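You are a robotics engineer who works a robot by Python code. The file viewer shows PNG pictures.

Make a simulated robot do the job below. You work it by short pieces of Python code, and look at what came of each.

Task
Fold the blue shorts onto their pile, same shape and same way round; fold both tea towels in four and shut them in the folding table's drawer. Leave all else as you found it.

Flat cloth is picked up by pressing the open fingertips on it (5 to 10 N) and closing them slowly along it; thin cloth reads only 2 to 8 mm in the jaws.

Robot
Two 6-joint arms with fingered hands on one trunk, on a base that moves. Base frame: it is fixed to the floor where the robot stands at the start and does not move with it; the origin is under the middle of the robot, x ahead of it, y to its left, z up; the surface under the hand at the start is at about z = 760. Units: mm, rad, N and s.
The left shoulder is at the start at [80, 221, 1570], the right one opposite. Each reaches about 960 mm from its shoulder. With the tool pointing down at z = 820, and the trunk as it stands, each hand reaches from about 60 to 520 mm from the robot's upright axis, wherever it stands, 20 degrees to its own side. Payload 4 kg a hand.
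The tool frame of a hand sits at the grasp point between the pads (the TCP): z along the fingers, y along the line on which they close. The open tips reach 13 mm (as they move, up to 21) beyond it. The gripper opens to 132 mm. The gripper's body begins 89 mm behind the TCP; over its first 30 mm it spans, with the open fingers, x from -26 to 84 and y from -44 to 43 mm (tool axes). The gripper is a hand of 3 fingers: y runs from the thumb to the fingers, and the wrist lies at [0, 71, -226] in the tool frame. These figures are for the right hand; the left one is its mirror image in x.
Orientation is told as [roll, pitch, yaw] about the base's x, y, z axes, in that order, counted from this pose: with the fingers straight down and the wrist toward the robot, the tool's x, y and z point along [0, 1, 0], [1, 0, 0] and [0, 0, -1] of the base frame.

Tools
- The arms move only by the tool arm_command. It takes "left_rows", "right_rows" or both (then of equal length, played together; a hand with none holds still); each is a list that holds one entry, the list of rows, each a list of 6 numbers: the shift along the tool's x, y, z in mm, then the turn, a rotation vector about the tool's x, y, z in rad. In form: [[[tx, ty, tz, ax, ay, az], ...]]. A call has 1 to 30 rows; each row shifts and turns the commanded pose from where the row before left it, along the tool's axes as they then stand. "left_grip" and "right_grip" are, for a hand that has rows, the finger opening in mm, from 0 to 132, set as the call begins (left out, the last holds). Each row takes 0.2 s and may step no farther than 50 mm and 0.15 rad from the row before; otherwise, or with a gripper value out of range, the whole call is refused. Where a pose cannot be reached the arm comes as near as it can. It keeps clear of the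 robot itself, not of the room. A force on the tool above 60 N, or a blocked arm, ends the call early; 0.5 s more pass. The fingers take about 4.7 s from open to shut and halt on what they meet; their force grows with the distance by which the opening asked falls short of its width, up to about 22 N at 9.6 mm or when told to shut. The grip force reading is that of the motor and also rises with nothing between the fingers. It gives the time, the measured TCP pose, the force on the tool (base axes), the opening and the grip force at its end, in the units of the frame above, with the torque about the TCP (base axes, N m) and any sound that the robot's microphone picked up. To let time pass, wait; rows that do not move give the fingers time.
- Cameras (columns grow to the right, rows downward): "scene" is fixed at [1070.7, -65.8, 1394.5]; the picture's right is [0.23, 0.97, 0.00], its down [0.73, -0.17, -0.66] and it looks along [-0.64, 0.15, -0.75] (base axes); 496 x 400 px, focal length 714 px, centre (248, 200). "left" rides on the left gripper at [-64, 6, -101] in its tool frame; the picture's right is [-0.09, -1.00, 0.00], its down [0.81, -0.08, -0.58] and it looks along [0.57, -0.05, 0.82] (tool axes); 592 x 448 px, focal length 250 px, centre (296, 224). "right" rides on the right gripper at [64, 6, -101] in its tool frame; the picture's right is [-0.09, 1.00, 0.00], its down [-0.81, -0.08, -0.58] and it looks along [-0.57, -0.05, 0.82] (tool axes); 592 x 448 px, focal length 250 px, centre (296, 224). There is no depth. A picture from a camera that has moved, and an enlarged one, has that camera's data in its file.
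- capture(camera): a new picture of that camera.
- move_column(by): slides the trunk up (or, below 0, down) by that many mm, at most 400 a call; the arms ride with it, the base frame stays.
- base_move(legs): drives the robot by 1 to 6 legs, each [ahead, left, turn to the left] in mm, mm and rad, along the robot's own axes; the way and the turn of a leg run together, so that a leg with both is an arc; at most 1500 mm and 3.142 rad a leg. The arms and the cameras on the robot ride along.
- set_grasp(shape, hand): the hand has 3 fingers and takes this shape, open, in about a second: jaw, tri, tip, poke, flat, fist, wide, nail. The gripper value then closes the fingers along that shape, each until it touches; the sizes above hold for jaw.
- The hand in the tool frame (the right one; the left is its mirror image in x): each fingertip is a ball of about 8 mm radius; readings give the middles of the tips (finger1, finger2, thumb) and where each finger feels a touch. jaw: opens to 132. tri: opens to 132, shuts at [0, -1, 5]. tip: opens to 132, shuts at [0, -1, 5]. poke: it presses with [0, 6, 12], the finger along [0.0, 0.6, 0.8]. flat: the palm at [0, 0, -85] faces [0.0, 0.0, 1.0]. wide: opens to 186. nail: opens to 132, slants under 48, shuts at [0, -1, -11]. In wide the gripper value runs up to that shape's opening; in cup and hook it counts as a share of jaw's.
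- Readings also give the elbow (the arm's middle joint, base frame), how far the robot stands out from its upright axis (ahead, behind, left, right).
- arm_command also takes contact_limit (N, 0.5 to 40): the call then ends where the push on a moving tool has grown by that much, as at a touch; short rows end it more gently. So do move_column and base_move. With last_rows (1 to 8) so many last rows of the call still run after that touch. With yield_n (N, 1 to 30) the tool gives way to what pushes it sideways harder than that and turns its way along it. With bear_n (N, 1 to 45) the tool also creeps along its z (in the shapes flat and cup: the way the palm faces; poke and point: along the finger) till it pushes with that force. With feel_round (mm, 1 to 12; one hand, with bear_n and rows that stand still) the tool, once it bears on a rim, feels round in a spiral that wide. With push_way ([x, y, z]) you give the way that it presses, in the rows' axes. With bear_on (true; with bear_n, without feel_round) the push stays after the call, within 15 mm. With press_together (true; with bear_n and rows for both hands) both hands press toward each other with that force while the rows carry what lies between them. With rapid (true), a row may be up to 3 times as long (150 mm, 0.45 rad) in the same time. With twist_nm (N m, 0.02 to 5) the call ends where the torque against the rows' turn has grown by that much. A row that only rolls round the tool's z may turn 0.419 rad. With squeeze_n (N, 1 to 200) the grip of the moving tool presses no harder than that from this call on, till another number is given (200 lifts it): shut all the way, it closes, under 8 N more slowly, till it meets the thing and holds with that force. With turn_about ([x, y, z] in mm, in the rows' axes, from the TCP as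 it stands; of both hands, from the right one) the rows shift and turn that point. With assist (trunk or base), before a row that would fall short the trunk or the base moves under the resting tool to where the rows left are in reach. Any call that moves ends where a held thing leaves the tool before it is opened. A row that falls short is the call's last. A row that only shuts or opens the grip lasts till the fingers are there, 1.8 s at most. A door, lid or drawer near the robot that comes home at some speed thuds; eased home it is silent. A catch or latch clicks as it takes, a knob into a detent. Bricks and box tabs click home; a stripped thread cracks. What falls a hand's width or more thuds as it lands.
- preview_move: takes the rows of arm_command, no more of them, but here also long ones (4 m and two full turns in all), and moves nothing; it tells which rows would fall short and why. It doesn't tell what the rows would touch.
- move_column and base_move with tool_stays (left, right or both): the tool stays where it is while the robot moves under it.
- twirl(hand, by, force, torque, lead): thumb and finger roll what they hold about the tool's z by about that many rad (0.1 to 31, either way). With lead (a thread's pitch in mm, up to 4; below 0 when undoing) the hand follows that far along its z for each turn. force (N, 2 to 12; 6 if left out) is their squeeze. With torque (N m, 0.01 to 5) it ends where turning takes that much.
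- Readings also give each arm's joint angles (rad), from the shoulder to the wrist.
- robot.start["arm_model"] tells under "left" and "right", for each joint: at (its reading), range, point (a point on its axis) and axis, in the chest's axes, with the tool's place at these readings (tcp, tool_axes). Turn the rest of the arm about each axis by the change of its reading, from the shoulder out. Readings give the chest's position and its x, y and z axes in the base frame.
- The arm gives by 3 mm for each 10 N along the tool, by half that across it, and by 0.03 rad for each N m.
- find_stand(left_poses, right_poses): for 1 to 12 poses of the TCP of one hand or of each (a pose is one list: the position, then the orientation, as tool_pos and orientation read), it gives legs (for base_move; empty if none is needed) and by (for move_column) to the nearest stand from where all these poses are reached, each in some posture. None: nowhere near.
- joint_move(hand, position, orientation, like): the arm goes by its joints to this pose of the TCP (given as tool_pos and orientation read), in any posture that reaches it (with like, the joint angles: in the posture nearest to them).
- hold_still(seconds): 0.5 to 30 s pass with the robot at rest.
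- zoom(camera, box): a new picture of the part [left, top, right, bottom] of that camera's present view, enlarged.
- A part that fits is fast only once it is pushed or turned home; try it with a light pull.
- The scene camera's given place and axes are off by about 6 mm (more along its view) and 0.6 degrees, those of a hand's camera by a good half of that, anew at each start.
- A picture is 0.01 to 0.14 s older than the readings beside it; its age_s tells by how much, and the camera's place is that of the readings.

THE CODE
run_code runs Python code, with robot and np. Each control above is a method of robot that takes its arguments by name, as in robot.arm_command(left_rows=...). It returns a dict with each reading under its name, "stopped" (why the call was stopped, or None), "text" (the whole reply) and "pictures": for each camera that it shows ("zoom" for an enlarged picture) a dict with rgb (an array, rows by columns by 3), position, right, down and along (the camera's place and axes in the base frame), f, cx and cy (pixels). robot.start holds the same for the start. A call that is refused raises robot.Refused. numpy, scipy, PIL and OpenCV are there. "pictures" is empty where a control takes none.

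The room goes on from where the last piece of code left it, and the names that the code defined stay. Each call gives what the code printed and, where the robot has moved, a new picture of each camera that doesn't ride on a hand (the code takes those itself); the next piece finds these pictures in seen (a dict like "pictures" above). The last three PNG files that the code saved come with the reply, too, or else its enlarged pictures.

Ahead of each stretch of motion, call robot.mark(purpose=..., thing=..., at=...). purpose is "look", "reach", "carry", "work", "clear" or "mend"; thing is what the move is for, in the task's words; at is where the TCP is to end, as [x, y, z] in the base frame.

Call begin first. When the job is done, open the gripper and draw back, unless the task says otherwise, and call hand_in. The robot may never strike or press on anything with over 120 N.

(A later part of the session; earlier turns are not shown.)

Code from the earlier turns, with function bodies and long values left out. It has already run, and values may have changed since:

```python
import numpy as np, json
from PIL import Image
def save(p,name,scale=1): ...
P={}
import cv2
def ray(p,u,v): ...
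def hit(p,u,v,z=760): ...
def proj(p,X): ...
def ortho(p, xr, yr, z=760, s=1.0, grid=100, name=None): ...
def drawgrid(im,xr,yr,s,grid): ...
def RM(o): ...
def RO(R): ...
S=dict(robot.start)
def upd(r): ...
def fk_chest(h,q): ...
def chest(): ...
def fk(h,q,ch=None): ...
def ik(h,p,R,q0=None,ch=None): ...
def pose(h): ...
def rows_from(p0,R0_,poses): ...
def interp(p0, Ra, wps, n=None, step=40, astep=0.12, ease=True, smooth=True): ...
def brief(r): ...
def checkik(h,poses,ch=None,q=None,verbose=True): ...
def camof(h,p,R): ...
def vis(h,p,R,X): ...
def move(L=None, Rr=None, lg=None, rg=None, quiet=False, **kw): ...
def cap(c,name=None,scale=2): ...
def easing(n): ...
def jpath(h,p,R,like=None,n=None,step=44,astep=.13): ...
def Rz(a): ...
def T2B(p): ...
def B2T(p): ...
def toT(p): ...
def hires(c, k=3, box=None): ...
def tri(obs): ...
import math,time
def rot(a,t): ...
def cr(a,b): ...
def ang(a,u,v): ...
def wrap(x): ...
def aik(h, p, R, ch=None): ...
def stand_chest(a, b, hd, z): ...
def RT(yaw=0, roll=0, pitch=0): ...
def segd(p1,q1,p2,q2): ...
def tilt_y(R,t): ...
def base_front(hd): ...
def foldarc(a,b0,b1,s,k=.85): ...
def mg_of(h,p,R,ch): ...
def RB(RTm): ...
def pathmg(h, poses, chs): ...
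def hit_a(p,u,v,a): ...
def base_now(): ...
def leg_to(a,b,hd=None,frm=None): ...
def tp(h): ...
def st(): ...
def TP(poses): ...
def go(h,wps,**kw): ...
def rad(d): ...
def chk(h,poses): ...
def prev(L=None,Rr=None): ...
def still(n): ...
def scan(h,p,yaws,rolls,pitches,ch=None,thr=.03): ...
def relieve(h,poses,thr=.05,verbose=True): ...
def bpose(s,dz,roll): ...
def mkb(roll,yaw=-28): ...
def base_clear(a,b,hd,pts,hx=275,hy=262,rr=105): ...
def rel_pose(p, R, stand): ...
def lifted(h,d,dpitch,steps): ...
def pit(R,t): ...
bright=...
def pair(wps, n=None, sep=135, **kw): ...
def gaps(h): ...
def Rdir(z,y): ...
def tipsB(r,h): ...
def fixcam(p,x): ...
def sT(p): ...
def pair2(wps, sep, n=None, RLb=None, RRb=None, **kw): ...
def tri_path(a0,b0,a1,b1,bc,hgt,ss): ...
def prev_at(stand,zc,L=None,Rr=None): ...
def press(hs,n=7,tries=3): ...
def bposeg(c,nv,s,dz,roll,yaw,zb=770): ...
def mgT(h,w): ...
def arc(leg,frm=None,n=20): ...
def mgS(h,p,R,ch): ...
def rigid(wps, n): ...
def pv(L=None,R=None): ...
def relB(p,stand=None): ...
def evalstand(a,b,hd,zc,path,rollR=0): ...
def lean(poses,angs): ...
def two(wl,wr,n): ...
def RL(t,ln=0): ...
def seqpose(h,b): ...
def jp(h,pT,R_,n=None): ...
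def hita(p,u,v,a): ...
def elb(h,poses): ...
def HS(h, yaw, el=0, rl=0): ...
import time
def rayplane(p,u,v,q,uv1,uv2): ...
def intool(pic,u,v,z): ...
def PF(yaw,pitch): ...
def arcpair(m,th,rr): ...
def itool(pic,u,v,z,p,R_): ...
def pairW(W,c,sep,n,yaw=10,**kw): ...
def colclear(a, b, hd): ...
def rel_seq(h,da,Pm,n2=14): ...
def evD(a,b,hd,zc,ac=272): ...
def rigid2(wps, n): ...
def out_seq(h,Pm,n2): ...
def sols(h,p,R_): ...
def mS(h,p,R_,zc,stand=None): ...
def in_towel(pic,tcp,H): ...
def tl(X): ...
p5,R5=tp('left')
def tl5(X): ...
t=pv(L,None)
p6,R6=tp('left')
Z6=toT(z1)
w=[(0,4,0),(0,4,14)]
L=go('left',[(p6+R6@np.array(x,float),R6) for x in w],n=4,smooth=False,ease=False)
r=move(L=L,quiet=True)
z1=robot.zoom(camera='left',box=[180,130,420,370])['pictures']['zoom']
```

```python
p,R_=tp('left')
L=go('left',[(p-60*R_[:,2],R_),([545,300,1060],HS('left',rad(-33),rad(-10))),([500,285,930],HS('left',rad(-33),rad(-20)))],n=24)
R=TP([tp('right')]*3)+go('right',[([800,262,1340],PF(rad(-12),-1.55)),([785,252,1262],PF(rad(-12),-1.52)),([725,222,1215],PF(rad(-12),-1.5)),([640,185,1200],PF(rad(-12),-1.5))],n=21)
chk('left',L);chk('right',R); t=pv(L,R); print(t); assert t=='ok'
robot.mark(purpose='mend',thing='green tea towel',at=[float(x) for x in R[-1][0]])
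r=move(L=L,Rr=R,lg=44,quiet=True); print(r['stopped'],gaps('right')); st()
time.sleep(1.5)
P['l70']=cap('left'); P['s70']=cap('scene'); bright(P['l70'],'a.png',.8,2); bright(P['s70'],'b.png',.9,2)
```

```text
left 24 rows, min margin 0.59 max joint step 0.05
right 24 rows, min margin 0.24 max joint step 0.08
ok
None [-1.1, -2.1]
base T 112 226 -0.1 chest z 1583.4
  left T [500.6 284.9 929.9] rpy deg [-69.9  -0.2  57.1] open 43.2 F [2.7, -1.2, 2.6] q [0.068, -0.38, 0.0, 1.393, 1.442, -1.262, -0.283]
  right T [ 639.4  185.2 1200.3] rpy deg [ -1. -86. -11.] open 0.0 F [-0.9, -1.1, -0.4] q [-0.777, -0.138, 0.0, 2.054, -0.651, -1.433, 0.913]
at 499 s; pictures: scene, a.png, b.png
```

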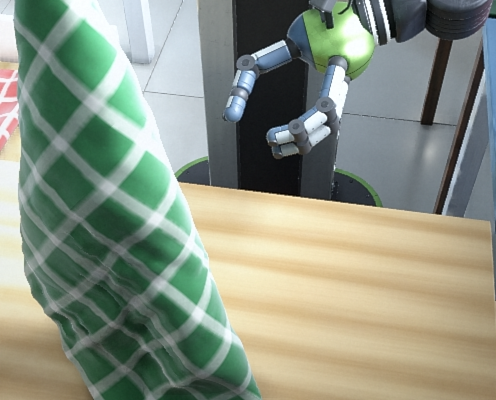

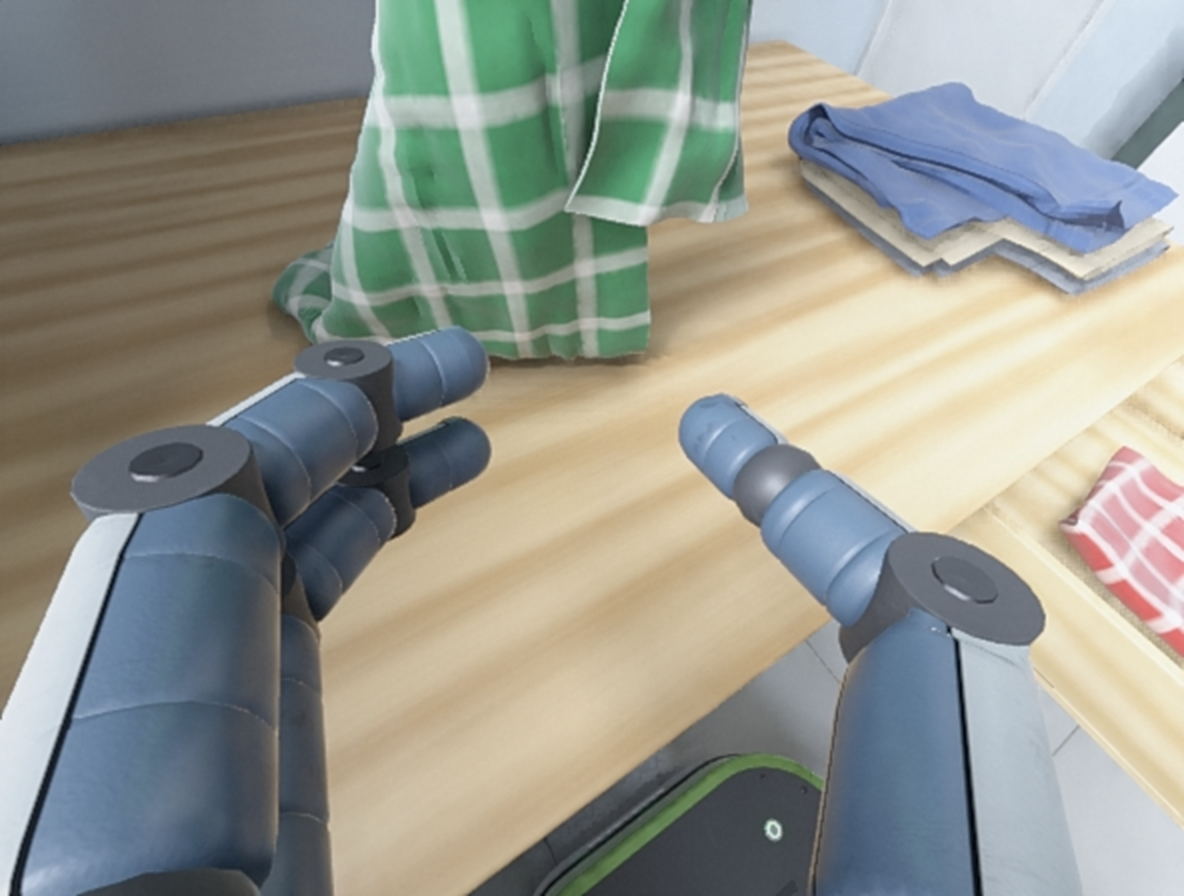

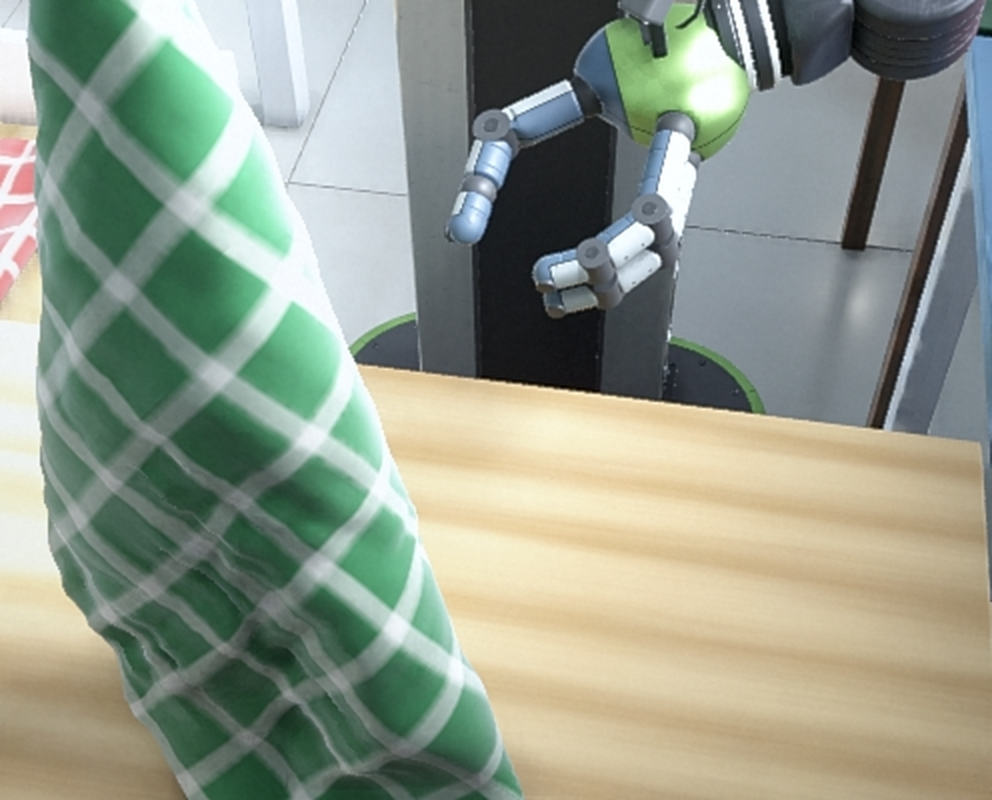

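```python
pl=toT(P['l70']); pr_,_=tp('right'); o=np.array(pl['position']); d=ray(pl,565/2,209/2); print(o)
for t in range(170,290,15):
    X=o+d*t; d2=ray(pl,600/2,103/2); Y_=o+d2*(np.linalg.norm((X-o)[:2])/np.linalg.norm(d2[:2])); print(t,X.round(),round(np.linalg.norm(X-pr_)),round(Y_[2]-X[2],1))
print([hit(pl,u/2,v/2,762).round() for u,v in[(648,352),(520,358),(330,343)]])
z1=robot.zoom(camera='left',box=[220,0,400,140])['pictures']['zoom']; bright(z1,'a.png',.8,1.8); Z8=toT(z1)
```

```text
[ 440.58726691  328.72254294 1027.        ]
170 [567. 253. 942.] 276 29.4
185 [579. 247. 935.] 279 32.0
200 [590. 240. 927.] 283 34.6
215 [601. 234. 920.] 287 37.2
230 [612. 227. 913.] 292 39.7
245 [623. 220. 905.] 298 42.3
260 [635. 214. 898.] 304 44.9
275 [646. 207. 890.] 311 47.5
[array([643., 131., 762.]), array([680., 220., 762.]), array([753., 333., 762.])]
at 499 s; pictures: a.png
```

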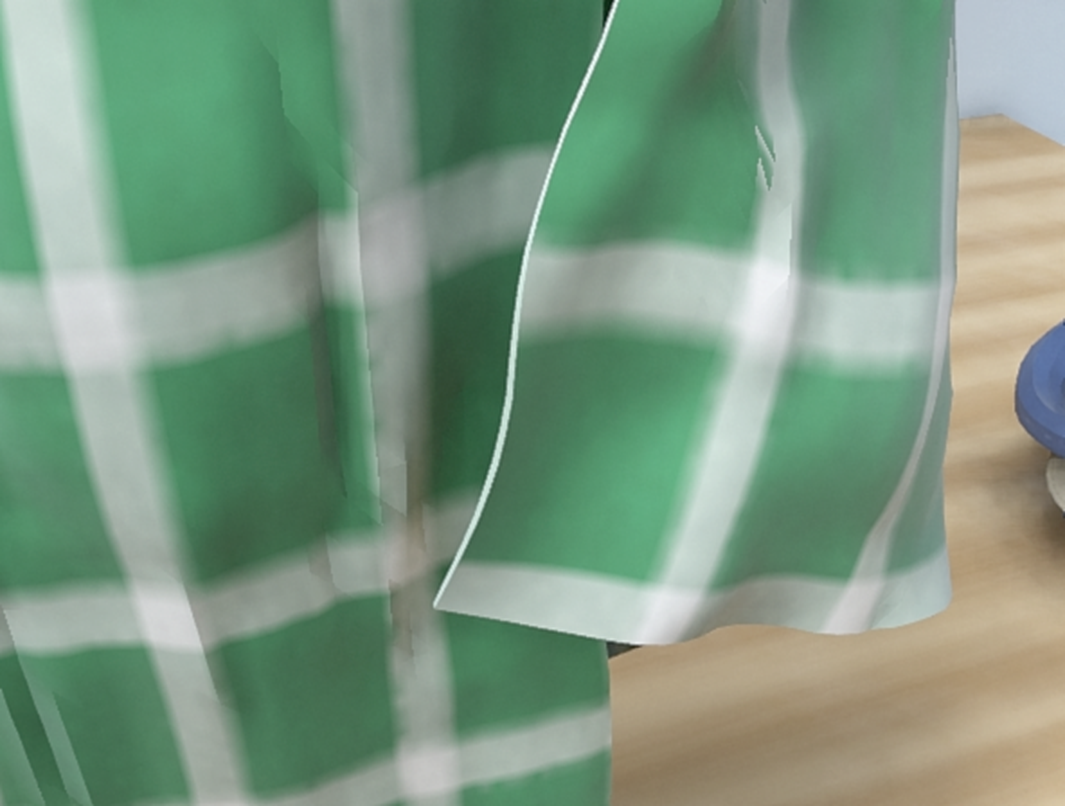

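```python
R=go('right',[([636,178,1168],PF(rad(-8),-1.45)),([615,135,1165],PF(rad(18),-1.45)),([600,110,1165],PF(rad(38),-1.45))],n=11)
chk('right',R); t=pv(None,R); print(t); assert t=='ok'
robot.mark(purpose='mend',thing='green tea towel',at=[float(x) for x in R[-1][0]])
r=move(Rr=R,quiet=True); print(r['stopped'],gaps('right')); st()
time.sleep(1.5)
P['l71']=cap('left'); P['s71']=cap('scene'); bright(P['l71'],'a.png',.8,2); bright(P['s71'],'b.png',.9,2)
```

```text
right 11 rows, min margin 0.36 max joint step 0.24
ok
None [-2.1, -1.4]
base T 112 226 -0.1 chest z 1583.4
  left T [500.  284.7 930.4] rpy deg [-69.9  -0.2  57.1] open 43.2 F [2.7, -1.1, 2.4] q [0.068, -0.382, 0.0, 1.396, 1.44, -1.264, -0.281]
  right T [ 599.1  109.4 1164.6] rpy deg [  2.2 -83.   35.8] open 0.0 F [-1.4, -0.4, -0.6] q [0.124, -0.382, 0.0, 2.183, 0.534, -1.267, -0.806]
at 504 s; pictures: scene, a.png, b.png
```

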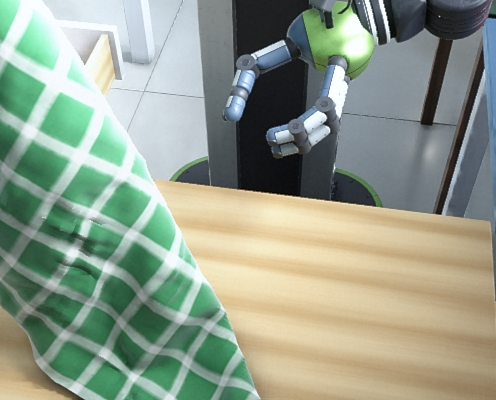

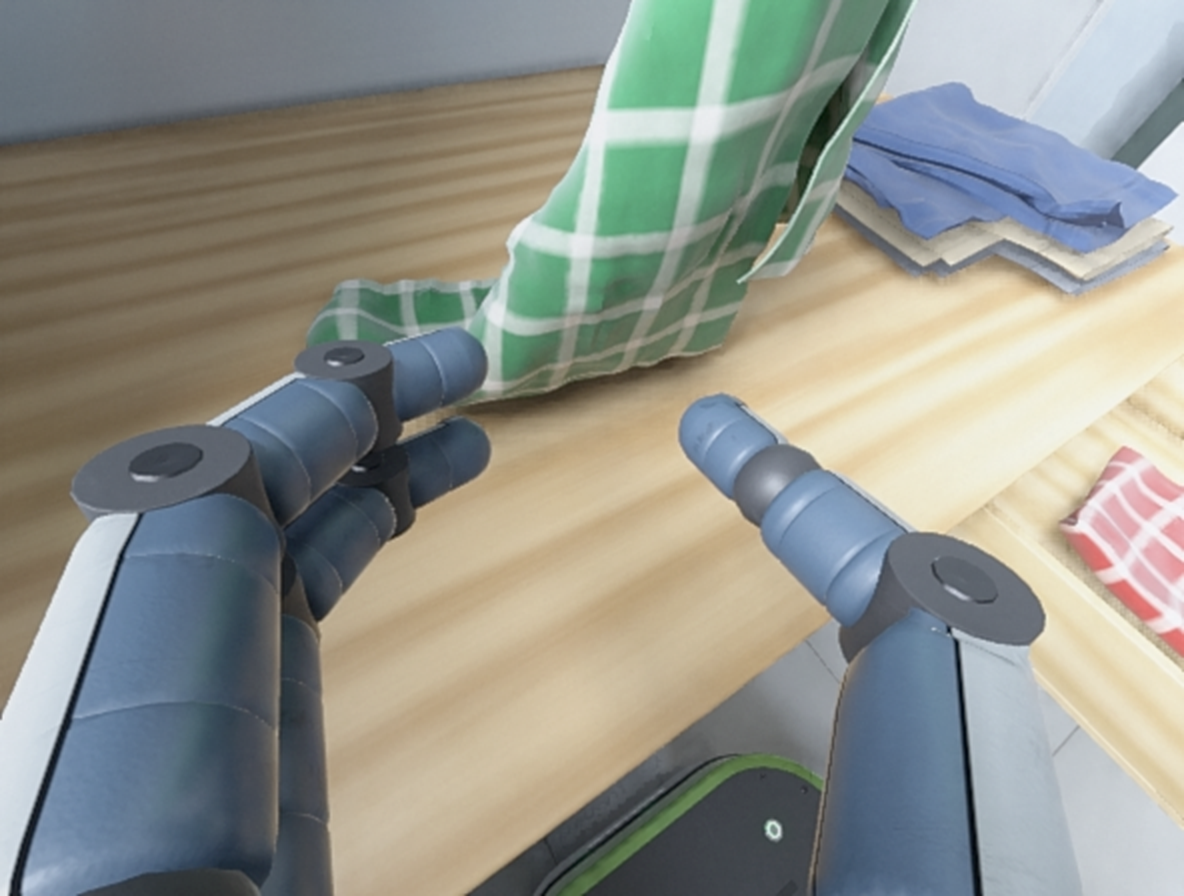

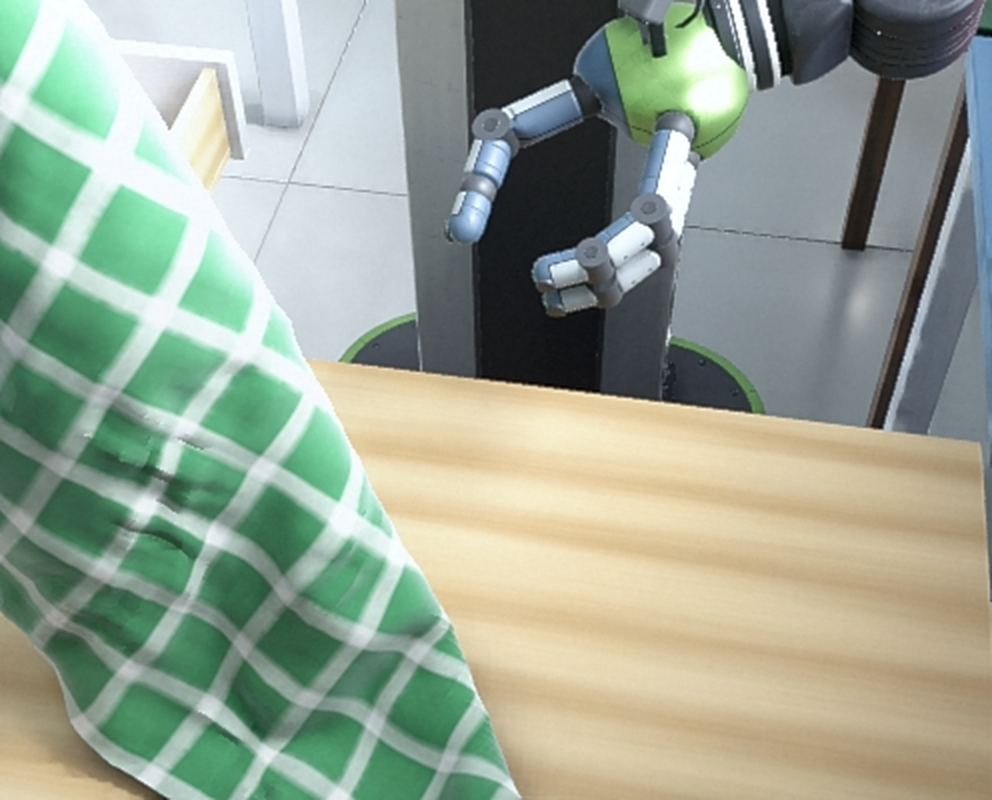

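```python
st()
```

```text
base T 112 226 -0.1 chest z 1583.4
  left T [500.  284.7 930.4] rpy deg [-69.9  -0.2  57.1] open 43.2 F [2.7, -1.1, 2.4] q [0.068, -0.382, 0.0, 1.396, 1.44, -1.264, -0.281]
  right T [ 599.1  109.4 1164.6] rpy deg [  2.2 -83.   35.8] open 0.0 F [-1.4, -0.4, -0.6] q [0.124, -0.382, 0.0, 2.183, 0.534, -1.267, -0.806]
at 504 s; pictures: none, as the robot has not moved
```

```python
P['l72']=toT(hires('left',2)); bright(P['l72'],'l72.png',.7,1)
P['s72']=sT(hires('scene',3)); bright(P['s72'],'s72.png',.7,.8)
P['r72']=toT(hires('right',2)); bright(P['r72'],'r72.png',.7,1)
print(P['l72']['position'],P['s72']['position'],P['r72']['position'])
```

```text
[ 440.26252239  328.46849373 1027.2       ] [1007.09756829  372.52900429 1399.71922752] [ 480.19490477   97.65563699 1184.4       ]
at 504 s; pictures: l72.png, s72.png, r72.png
```

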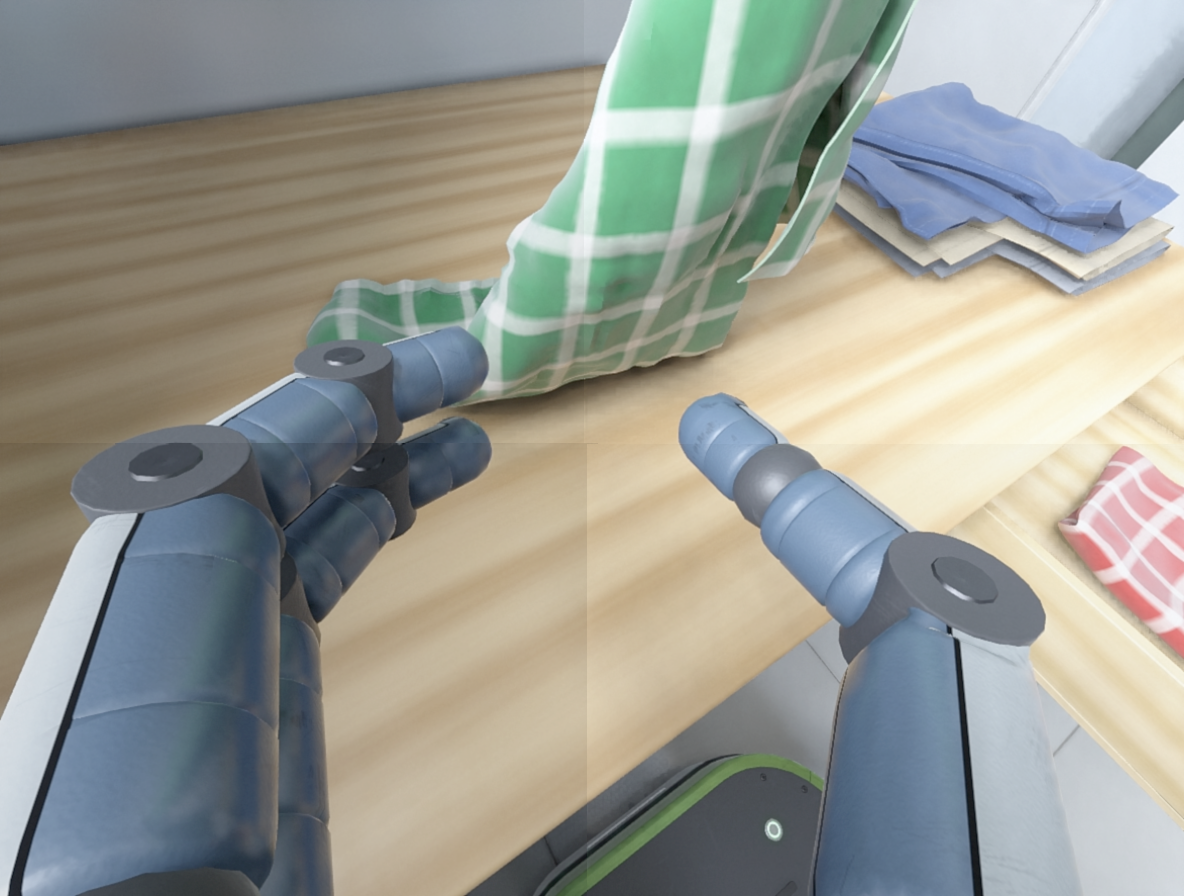

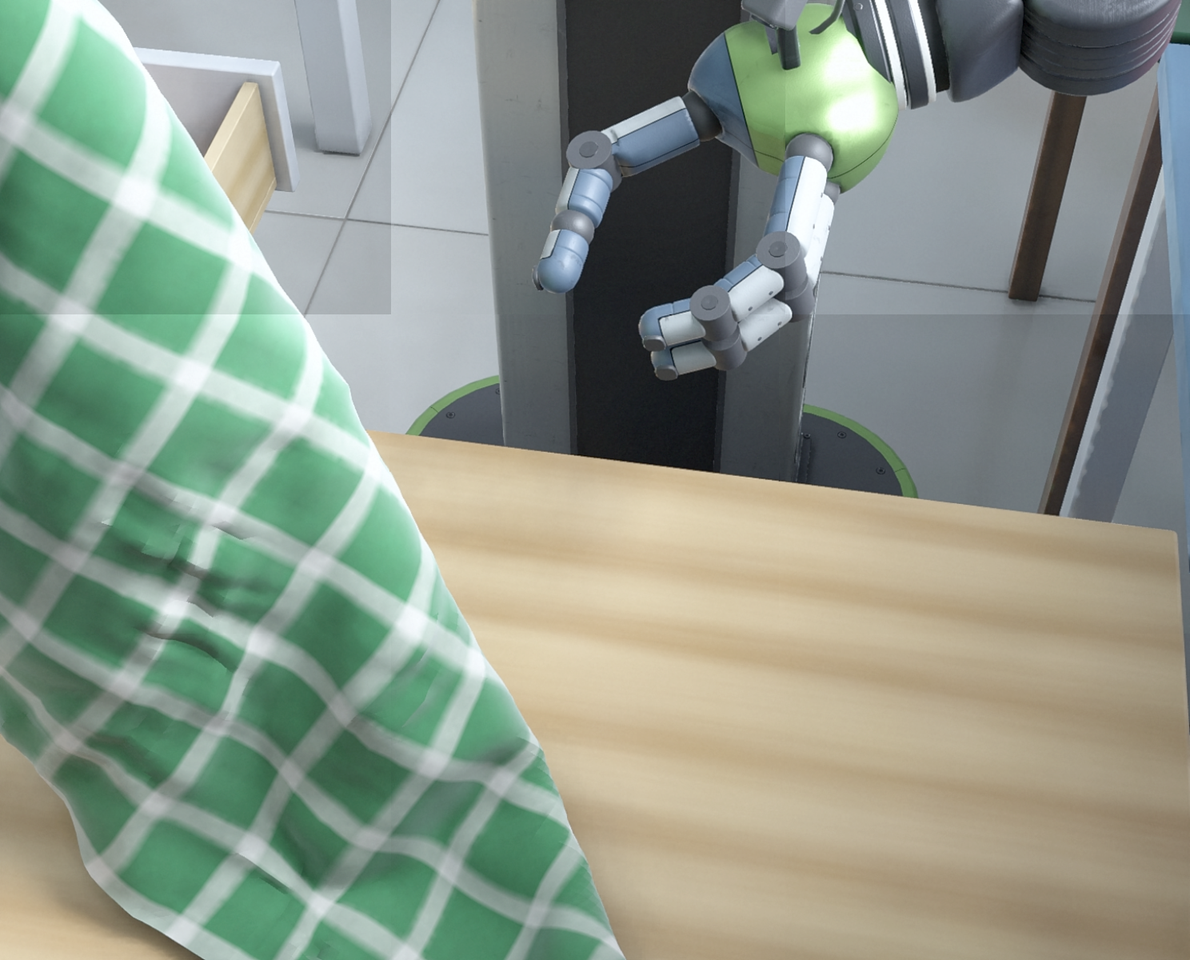

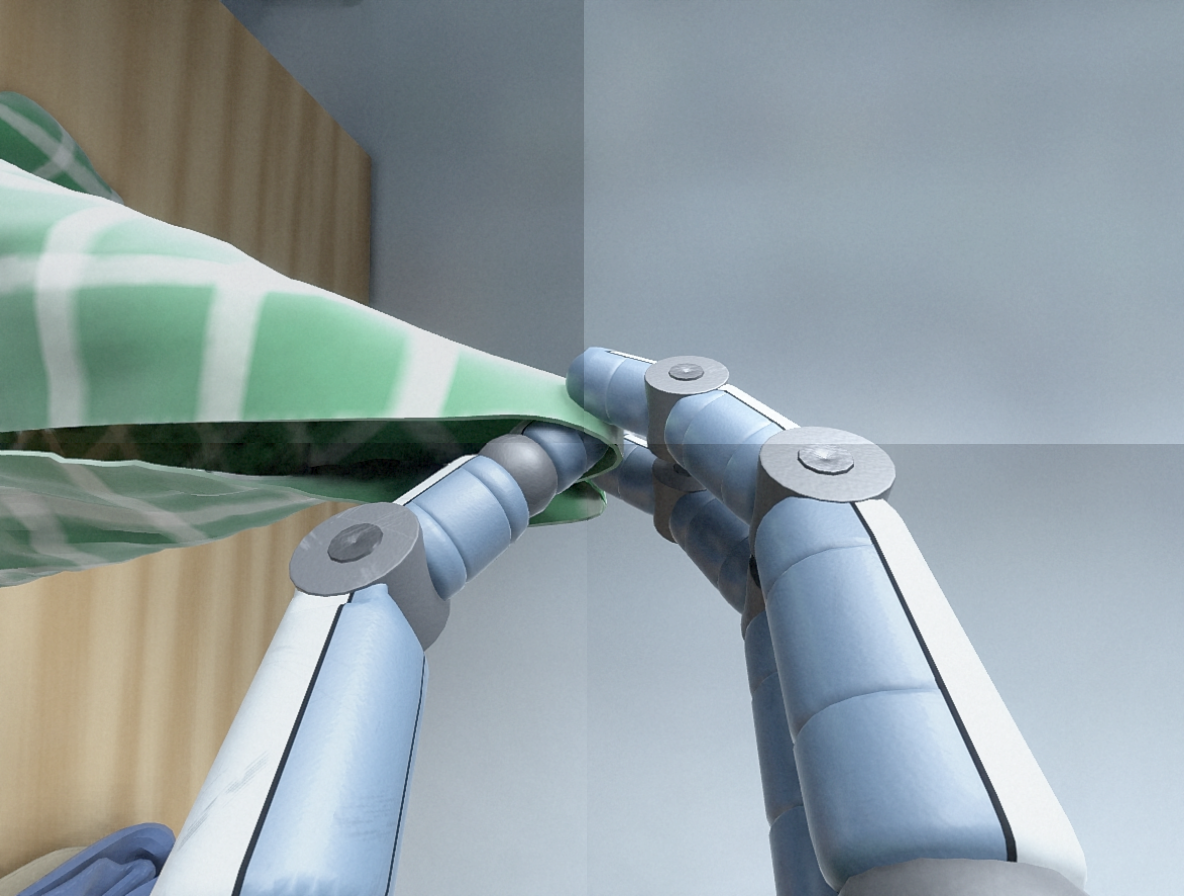

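```python
z=toT(hires('left',2,box=[320,0,480,180])); bright(z,'z1.png',.7,1.2); P['z72']=z
p=P['l72']; o=np.array(p['position']); pr,_=tp('right')
for nm,uv in [('B',(738,283)),('bot',(785,276)),('e1',(800,200)),('e2',(850,130)),('e3',(912,5)),('e4',(830,205))]:
    d=ray(p,*uv); print(nm,d.round(3),'hd',round(math.degrees(math.atan2(d[1],d[0])),1))
    for s in (220,240,260,280,300,320): X=o+s*d; print('   ',s,X.round(),round(np.linalg.norm(X-pr)))
```

```text
B [ 0.496 -0.667 -0.556] hd -53.4
    220 [549. 182. 905.] 274
    240 [559. 168. 894.] 280
    260 [569. 155. 883.] 287
    280 [579. 142. 871.] 296
    300 [589. 128. 860.] 305
    320 [599. 115. 849.] 315
bot [ 0.447 -0.723 -0.526] hd -58.3
    220 [539. 169. 911.] 267
    240 [548. 155. 901.] 272
    260 [557. 140. 890.] 279
    280 [565. 126. 880.] 287
    300 [574. 111. 869.] 296
    320 [583.  97. 859.] 306
e1 [ 0.502 -0.754 -0.423] hd -56.3
    220 [551. 163. 934.] 241
    240 [561. 147. 926.] 245
    260 [571. 132. 917.] 250
    280 [581. 117. 909.] 256
    300 [591. 102. 900.] 264
    320 [601.  87. 892.] 274
e2 [ 0.502 -0.803 -0.322] hd -58.0
    220 [551. 152. 956.] 218
    240 [561. 136. 950.] 220
    260 [571. 120. 944.] 223
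    280 [581. 104. 937.] 228
    300 [591.  88. 931.] 235
    320 [601.  72. 924.] 243
e3 [ 0.517 -0.837 -0.178] hd -58.3
    220 [554. 144. 988.] 186
    240 [564. 128. 984.] 184
    260 [575. 111. 981.] 185
    280 [585.  94. 977.] 188
    300 [595.  77. 974.] 193
    320 [606.  61. 970.] 200
e4 [ 0.463 -0.782 -0.417] hd -59.4
    220 [542. 156. 935.] 241
    240 [551. 141. 927.] 244
    260 [561. 125. 919.] 249
    280 [570. 109. 910.] 256
    300 [579.  94. 902.] 264
    320 [589.  78. 894.] 273
at 504 s; pictures: z1.png
```

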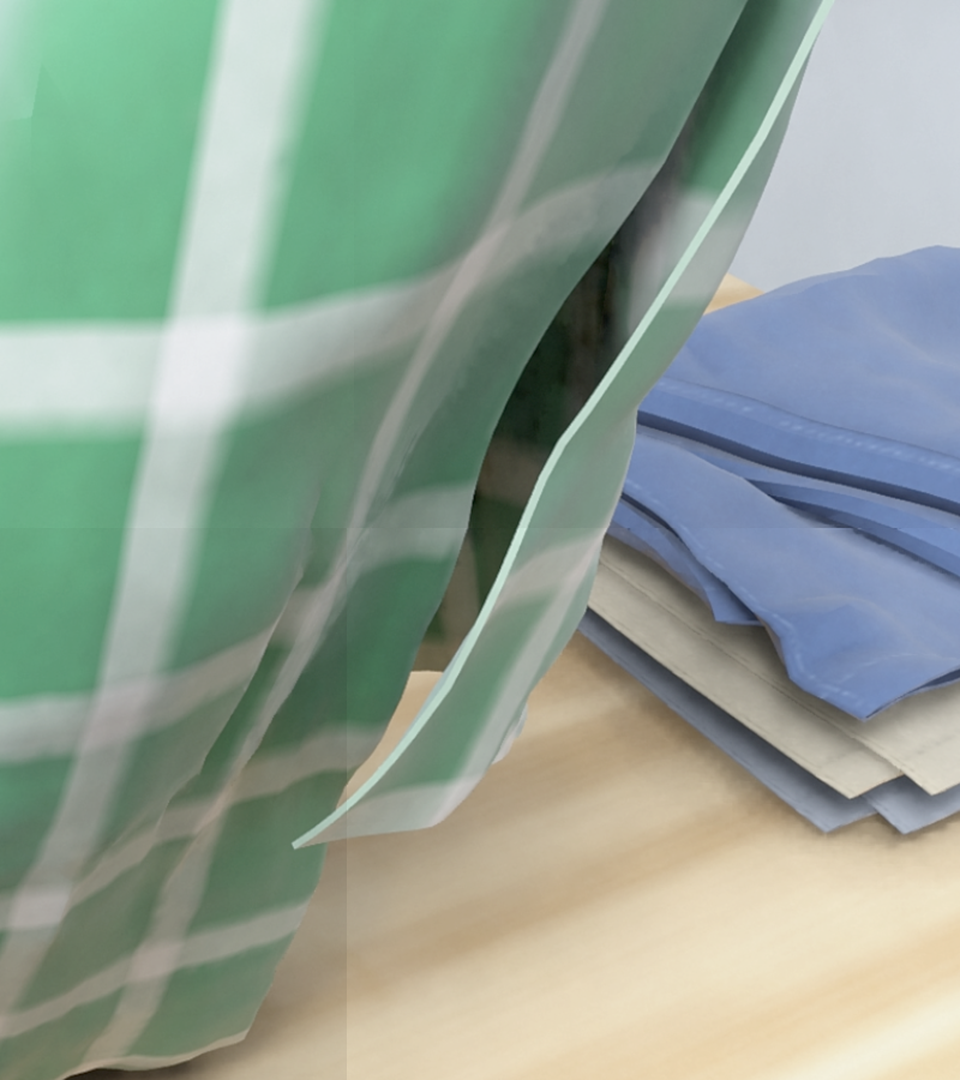

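```python
import matplotlib
matplotlib.use('Agg')
import matplotlib.pyplot as plt
def gmask(p):
    im=np.asarray(p['rgb']).astype(float); r,g,b=im[...,0],im[...,1],im[...,2]
    m=((g>r*1.08)&(g>b*1.03)).astype('uint8')
    m=cv2.morphologyEx(m,cv2.MORPH_OPEN,np.ones((3,3),'uint8'))
    return cv2.morphologyEx(m,cv2.MORPH_CLOSE,cv2.getStructuringElement(cv2.MORPH_ELLIPSE,(61,61)))
def hull(pics,z,A=(500,850),B=(0,350)):
    aa,bb=np.meshgrid(np.arange(*A,2.),np.arange(*B,2.),indexing='ij'); X=np.stack([aa,bb,0*aa+z],-1); out=[]
    for p in pics:
        m=gmask(p); uv,zz=proj(p,X); h,w=m.shape; ins=(uv[...,0]>=0)&(uv[...,0]<w)&(uv[...,1]>=0)&(uv[...,1]<h)&(zz>0)
        v=np.full(aa.shape,.5); v[ins]=m[uv[...,1][ins].astype(int),uv[...,0][ins].astype(int)]; out.append(v)
    return np.stack(out,-1)
fig,ax=plt.subplots(2,3,figsize=(15,10))
for a_,z in zip(ax.ravel(),[800,860,885,920,960,1020]):
    H=hull([P['l72'],P['s72'],P['r72']],z); a_.imshow(H,origin='lower',extent=(0,350,500,850)); a_.invert_xaxis(); a_.set_title(str(z)); a_.grid()
plt.tight_layout(); plt.savefig('h.png',dpi=80)
```

```text
Traceback (most recent call last):
  File "code216", line 1, in <module>
    import matplotlib
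ModuleNotFoundError: No module named 'matplotlib'
at 504 s; pictures: none, as the robot has not moved
```

```python
from PIL import ImageDraw
def gmask(p):
    im=np.asarray(p['rgb']).astype(float); r,g,b=im[...,0],im[...,1],im[...,2]
    m=((g>r*1.08)&(g>b*1.03)).astype('uint8')
    m=cv2.morphologyEx(m,cv2.MORPH_OPEN,np.ones((3,3),'uint8'))
    return cv2.morphologyEx(m,cv2.MORPH_CLOSE,cv2.getStructuringElement(cv2.MORPH_ELLIPSE,(61,61)))
def hull(pics,zs,A=(500,850),B=(0,350),name='h.png'):
    aa,bb=np.meshgrid(np.arange(A[1],A[0],-1.),np.arange(B[1],B[0],-1.),indexing='ij'); ms=[gmask(p) for p in pics]; T=[]
    for z in zs:
        X=np.stack([aa,bb,0*aa+z],-1); out=[]
        for p,m in zip(pics,ms):
            uv,zz=proj(p,X); h,w=m.shape; ins=(uv[...,0]>=0)&(uv[...,0]<w)&(uv[...,1]>=0)&(uv[...,1]<h)&(zz>0)
            v=np.full(aa.shape,.4); v[ins]=m[uv[...,1][ins].astype(int),uv[...,0][ins].astype(int)]; out.append(v)
        while len(out)<3: out.append(0*aa)
        im=Image.fromarray((np.stack(out,-1)*255).astype('uint8')); d=ImageDraw.Draw(im)
        for a in range(A[0],A[1],50): d.line([(0,A[1]-a),(400,A[1]-a)],fill=(128,128,128)); d.text((2,A[1]-a-12),str(a),fill=(255,128,255))
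        for b in range(B[0],B[1],50): d.line([(B[1]-b,0),(B[1]-b,400)],fill=(128,128,128)); d.text((B[1]-b-20,2),str(b),fill=(255,128,255))
        d.text((5,20),'z=%d'%z,fill=(0,255,255)); T.append(np.asarray(im))
    Image.fromarray(np.vstack([np.hstack(T[:3]),np.hstack(T[3:6])])).save(name)
hull([P['l72'],P['s72'],P['r72']],[800,860,885,920,960,1020])
```

```text
at 504 s; pictures: h.png
```

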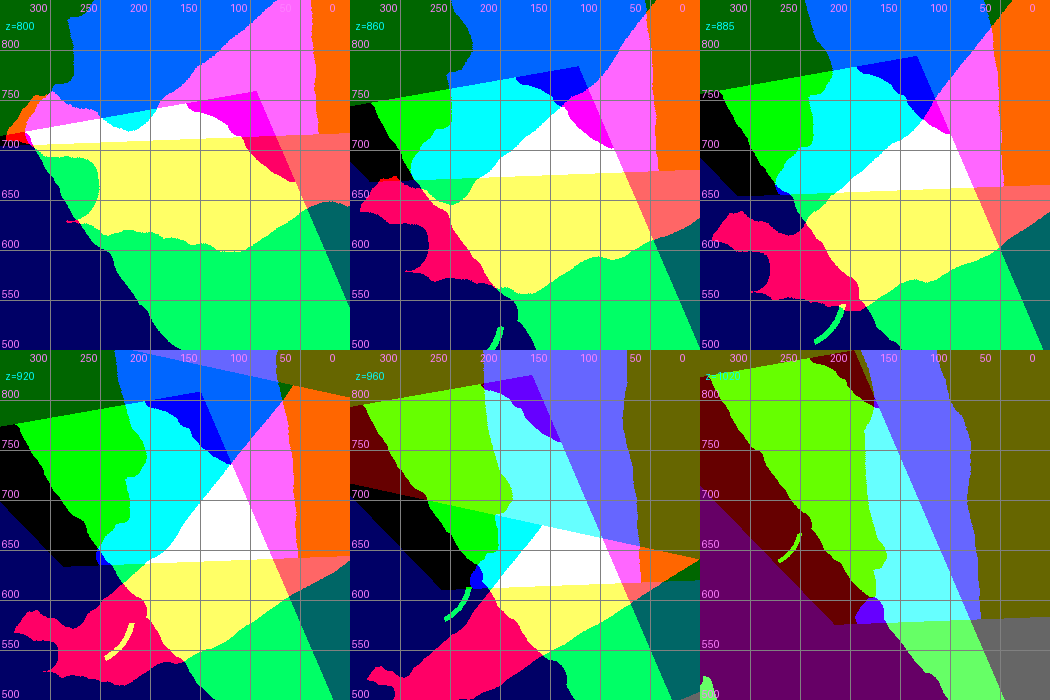

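```python
Rg=HS('left',rad(-58),rad(-20),0)
pre=np.array([552,172,905.])
L=go('left',[(pre,Rg)],n=8); print(pv(L=L))
L2=go('left',[(pre,Rg),((585,125,885),Rg),((588,100,880),Rg)],n=12); print(pv(L=L2))
for y in(-62,-66,-70):
    Rq=HS('left',rad(y),rad(-20),0); print(y,pv(L=go('left',[(pre,Rq),((585,125,885),Rq),((588,100,880),Rq)],n=12)))
for y,e in((-66,-30),(-72,-30),(-72,-40),(-80,-40)):
    Rq=HS('left',rad(y),rad(e),0); print(y,e,pv(L=go('left',[(pre,Rq),((585,125,885),Rq),((588,100,880),Rq)],n=12)))
```

```text
ok
left hand would fall short: row 12 (row 12: the arm is stretched; short by 7.0 mm and 0.0 rad; the last pose is in reach with the trunk moved by -100.
-62 left hand would fall short: row 11, 12 (row 11: the arm is stretched; short by 13.0 mm and 0.0 rad; the last pose is in reach with the trunk moved by 
-66 left hand would fall short: row 10, 11, 12 (row 10: the arm is stretched; short by 5.0 mm and 0.0 rad; the last pose is in reach with the trunk moved 
-70 left hand would fall short: row 10, 11, 12 (row 10: the arm is stretched; short by 13.0 mm and 0.0 rad; the last pose is in reach with the trunk moved
-66 -30 ok
-72 -30 left hand would fall short: row 12 (row 12: the arm is stretched; short by 12.0 mm and 0.0 rad; the last pose is in reach with the trunk moved by -100
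-72 -40 ok
-80 -40 left hand would fall short: row 12 (row 12: the arm is stretched; short by 8.0 mm and 0.0 rad; the last pose is in reach with the trunk moved by -100.
at 504 s; pictures: scene
```

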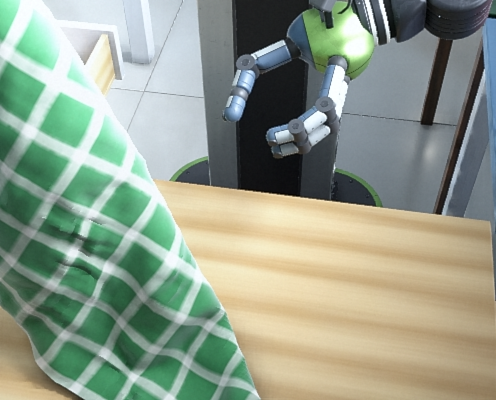

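```python
Rg=HS('left',rad(-66),rad(-30),0)
pre=np.array([558,174,914.])
L=go('left',[((520,235,925),HS('left',rad(-50),rad(-25),0)),(pre,Rg)],n=9); print(pv(L=L))
robot.mark(purpose='reach',thing='green tea towel, second corner',at=T2B(pre).tolist())
r=move(L=L,lg=40,quiet=True); st()
P['l73']=toT(hires('left',2)); bright(P['l73'],'l73.png',.7,1)
```

```text
ok
base T 112 226 -0.1 chest z 1583.4
  left T [558.6 174.5 913.9] rpy deg [-60.    0.2  24. ] open 40.8 F [2.0, -2.5, 2.1] q [-0.185, 0.072, 0.0, 1.044, 1.148, -1.539, -0.126]
  right T [ 600.1  109.2 1164.8] rpy deg [  2.4 -82.9  35.6] open 0.0 F [-2.0, -0.4, -0.8] q [0.124, -0.38, 0.0, 2.185, 0.534, -1.271, -0.808]
at 507 s; pictures: scene, l73.png
```

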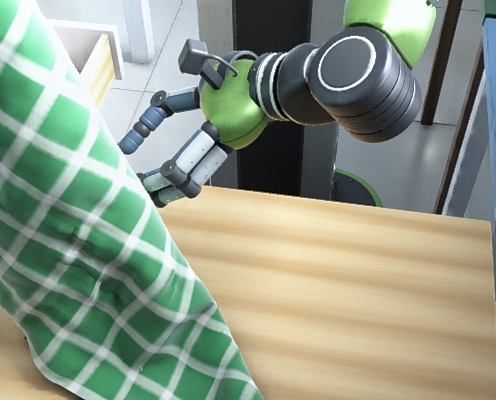

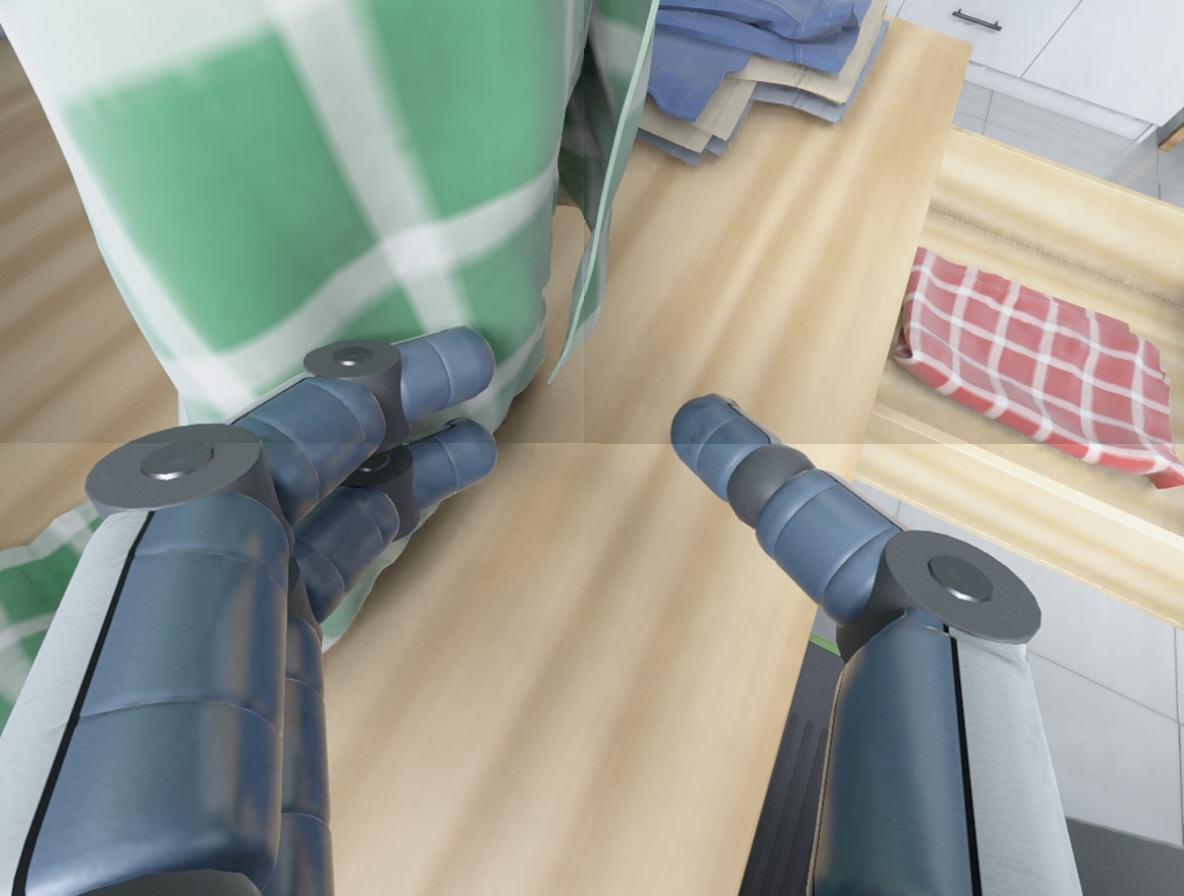

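```python
st()
z=toT(hires('left',2,box=[230,70,370,230])); bright(z,'z1.png',.7,1.4); P['z73']=z
Bc,e=tri([(P['l72'],738,283),(P['l73'],549,382)]); print(Bc.round(1),e, np.linalg.norm(Bc-tp('right')[0]))
pl,Rl=tp('left'); print('tool',(Rl.T@(Bc-pl)).round(1))
# edge points by epipolar crossing with the edge in l73
edge73=np.array([(549,382),(566,350),(580,310),(594,262),(600,215),(612,160),(632,90),(655,0)],float)
def oncurve(p,uv,q,curve):
    best=None
    cs=np.vstack([np.linspace(curve[i],curve[i+1],30) for i in range(len(curve)-1)])
    for c in cs:
        X,e=tri([(p,*uv),(q,*c)])
        if best is None or sum(e)<best[0]: best=(sum(e),X,c)
    return best
zz=P['z72']
for uv in [(295,845),(370,785),(440,685),(495,590),(545,475),(565,435),(650,315),(760,135)]:
    b=oncurve(zz,(uv[0]/1.2,uv[1]/1.2),P['l73'],edge73); print(uv,round(b[0],1),b[1].round(),b[2].round(),'tool',(Rl.T@(b[1]-pl)).round())
```

```text
base T 112 226 -0.1 chest z 1583.4
  left T [558.6 174.5 913.9] rpy deg [-60.    0.2  24. ] open 40.8 F [2.0, -2.5, 2.1] q [-0.185, 0.072, 0.0, 1.044, 1.148, -1.539, -0.126]
  right T [ 600.1  109.2 1164.8] rpy deg [  2.4 -82.9  35.6] open 0.0 F [-2.0, -0.4, -0.8] q [0.124, -0.38, 0.0, 2.185, 0.534, -1.271, -0.808]
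[584.1 139.9 867.8] [2.9, 2.9] 298.9688897032183
tool [18.9  9.3 59.4]
(295, 845) 0.0 [589. 129. 862.] [560. 362.] tool [18.  9. 73.]
(370, 785) 0.2 [590. 113. 869.] [577. 320.] tool [ 5.  4. 83.]
(440, 685) 0.2 [589. 106. 887.] [591. 274.] tool [-14.   0.  78.]
(495, 590) 0.2 [590. 100. 902.] [598. 228.] tool [-30.  -1.  76.]
(545, 475) 0.0 [588. 104. 922.] [607. 183.] tool [-45.  -2.  62.]
(565, 435) 0.2 [587. 105. 929.] [611. 166.] tool [-50.  -2.  57.]
(650, 315) 0.0 [587.  98. 944.] [631.  95.] tool [-67.  -6.  56.]
(760, 135) 2.0 [584.  97. 965.] [655.   0.] tool [-85.  -8.  44.]
at 507 s; pictures: z1.png
```

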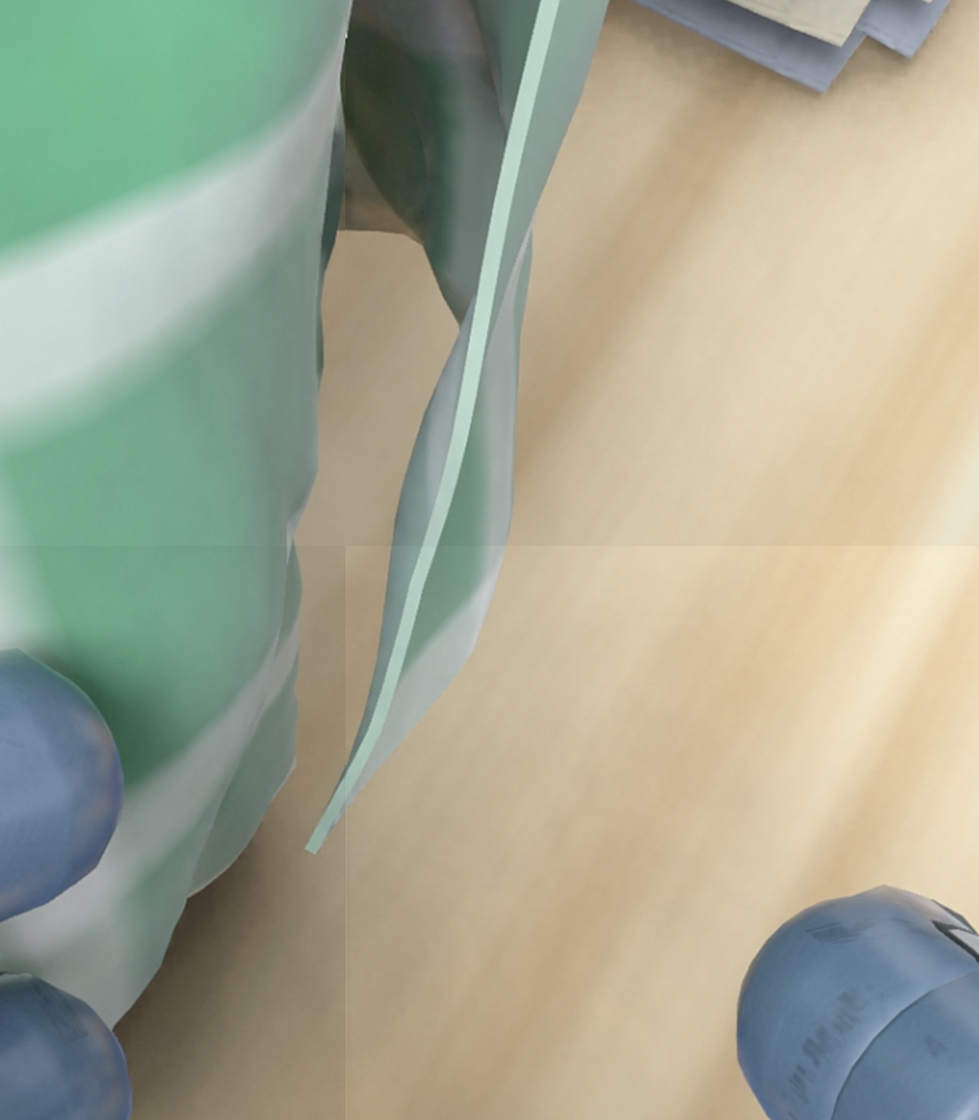

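```python
c72={'A1':(598,126),'A2':(708,124),'A3':(785,95),'B1':(581,246),'B2':(686,245),'B3':(742,222),'C1':(566,330),'C2':(660,322),'C3':(716,300)}
c73={'x':(420,252),'y':(222,380),'w':(270,0),'v':(45,60)}
for k,uv in c73.items():
    for j,uw in c72.items():
        X,e=tri([(P['l72'],*uw),(P['l73'],*uv)])
        if e[0]<7: print(k,j,X.round(),e,'tool',(Rl.T@(X-pl)).round())
print([B2T(np.array(f)).round() for f in S['left_fingertips']])
zz=toT(hires('left',2,box=[100,0,340,230])); bright(zz,'z1.png',.7,1)
```

```text
x A2 [604. 166. 940.] [0.5, 0.5] tool [-35.  38.   9.]
x B2 [716.  53. 789.] [5.8, 5.8] tool [ 20.  95. 214.]
y A1 [616. 211. 940.] [0.3, 0.3] tool [-18.  67. -22.]
w B1 [ 240.  458. 1184.] [0.1, 0.1] tool [ -39. -177. -471.]
w C1 [ 337.  388. 1133.] [3.7, 3.7] tool [ -47. -117. -357.]
[array([-22.,  21.,   6.]), array([ 0., 30.,  6.]), array([ 12., -27.,   4.])]
at 507 s; pictures: z1.png
```

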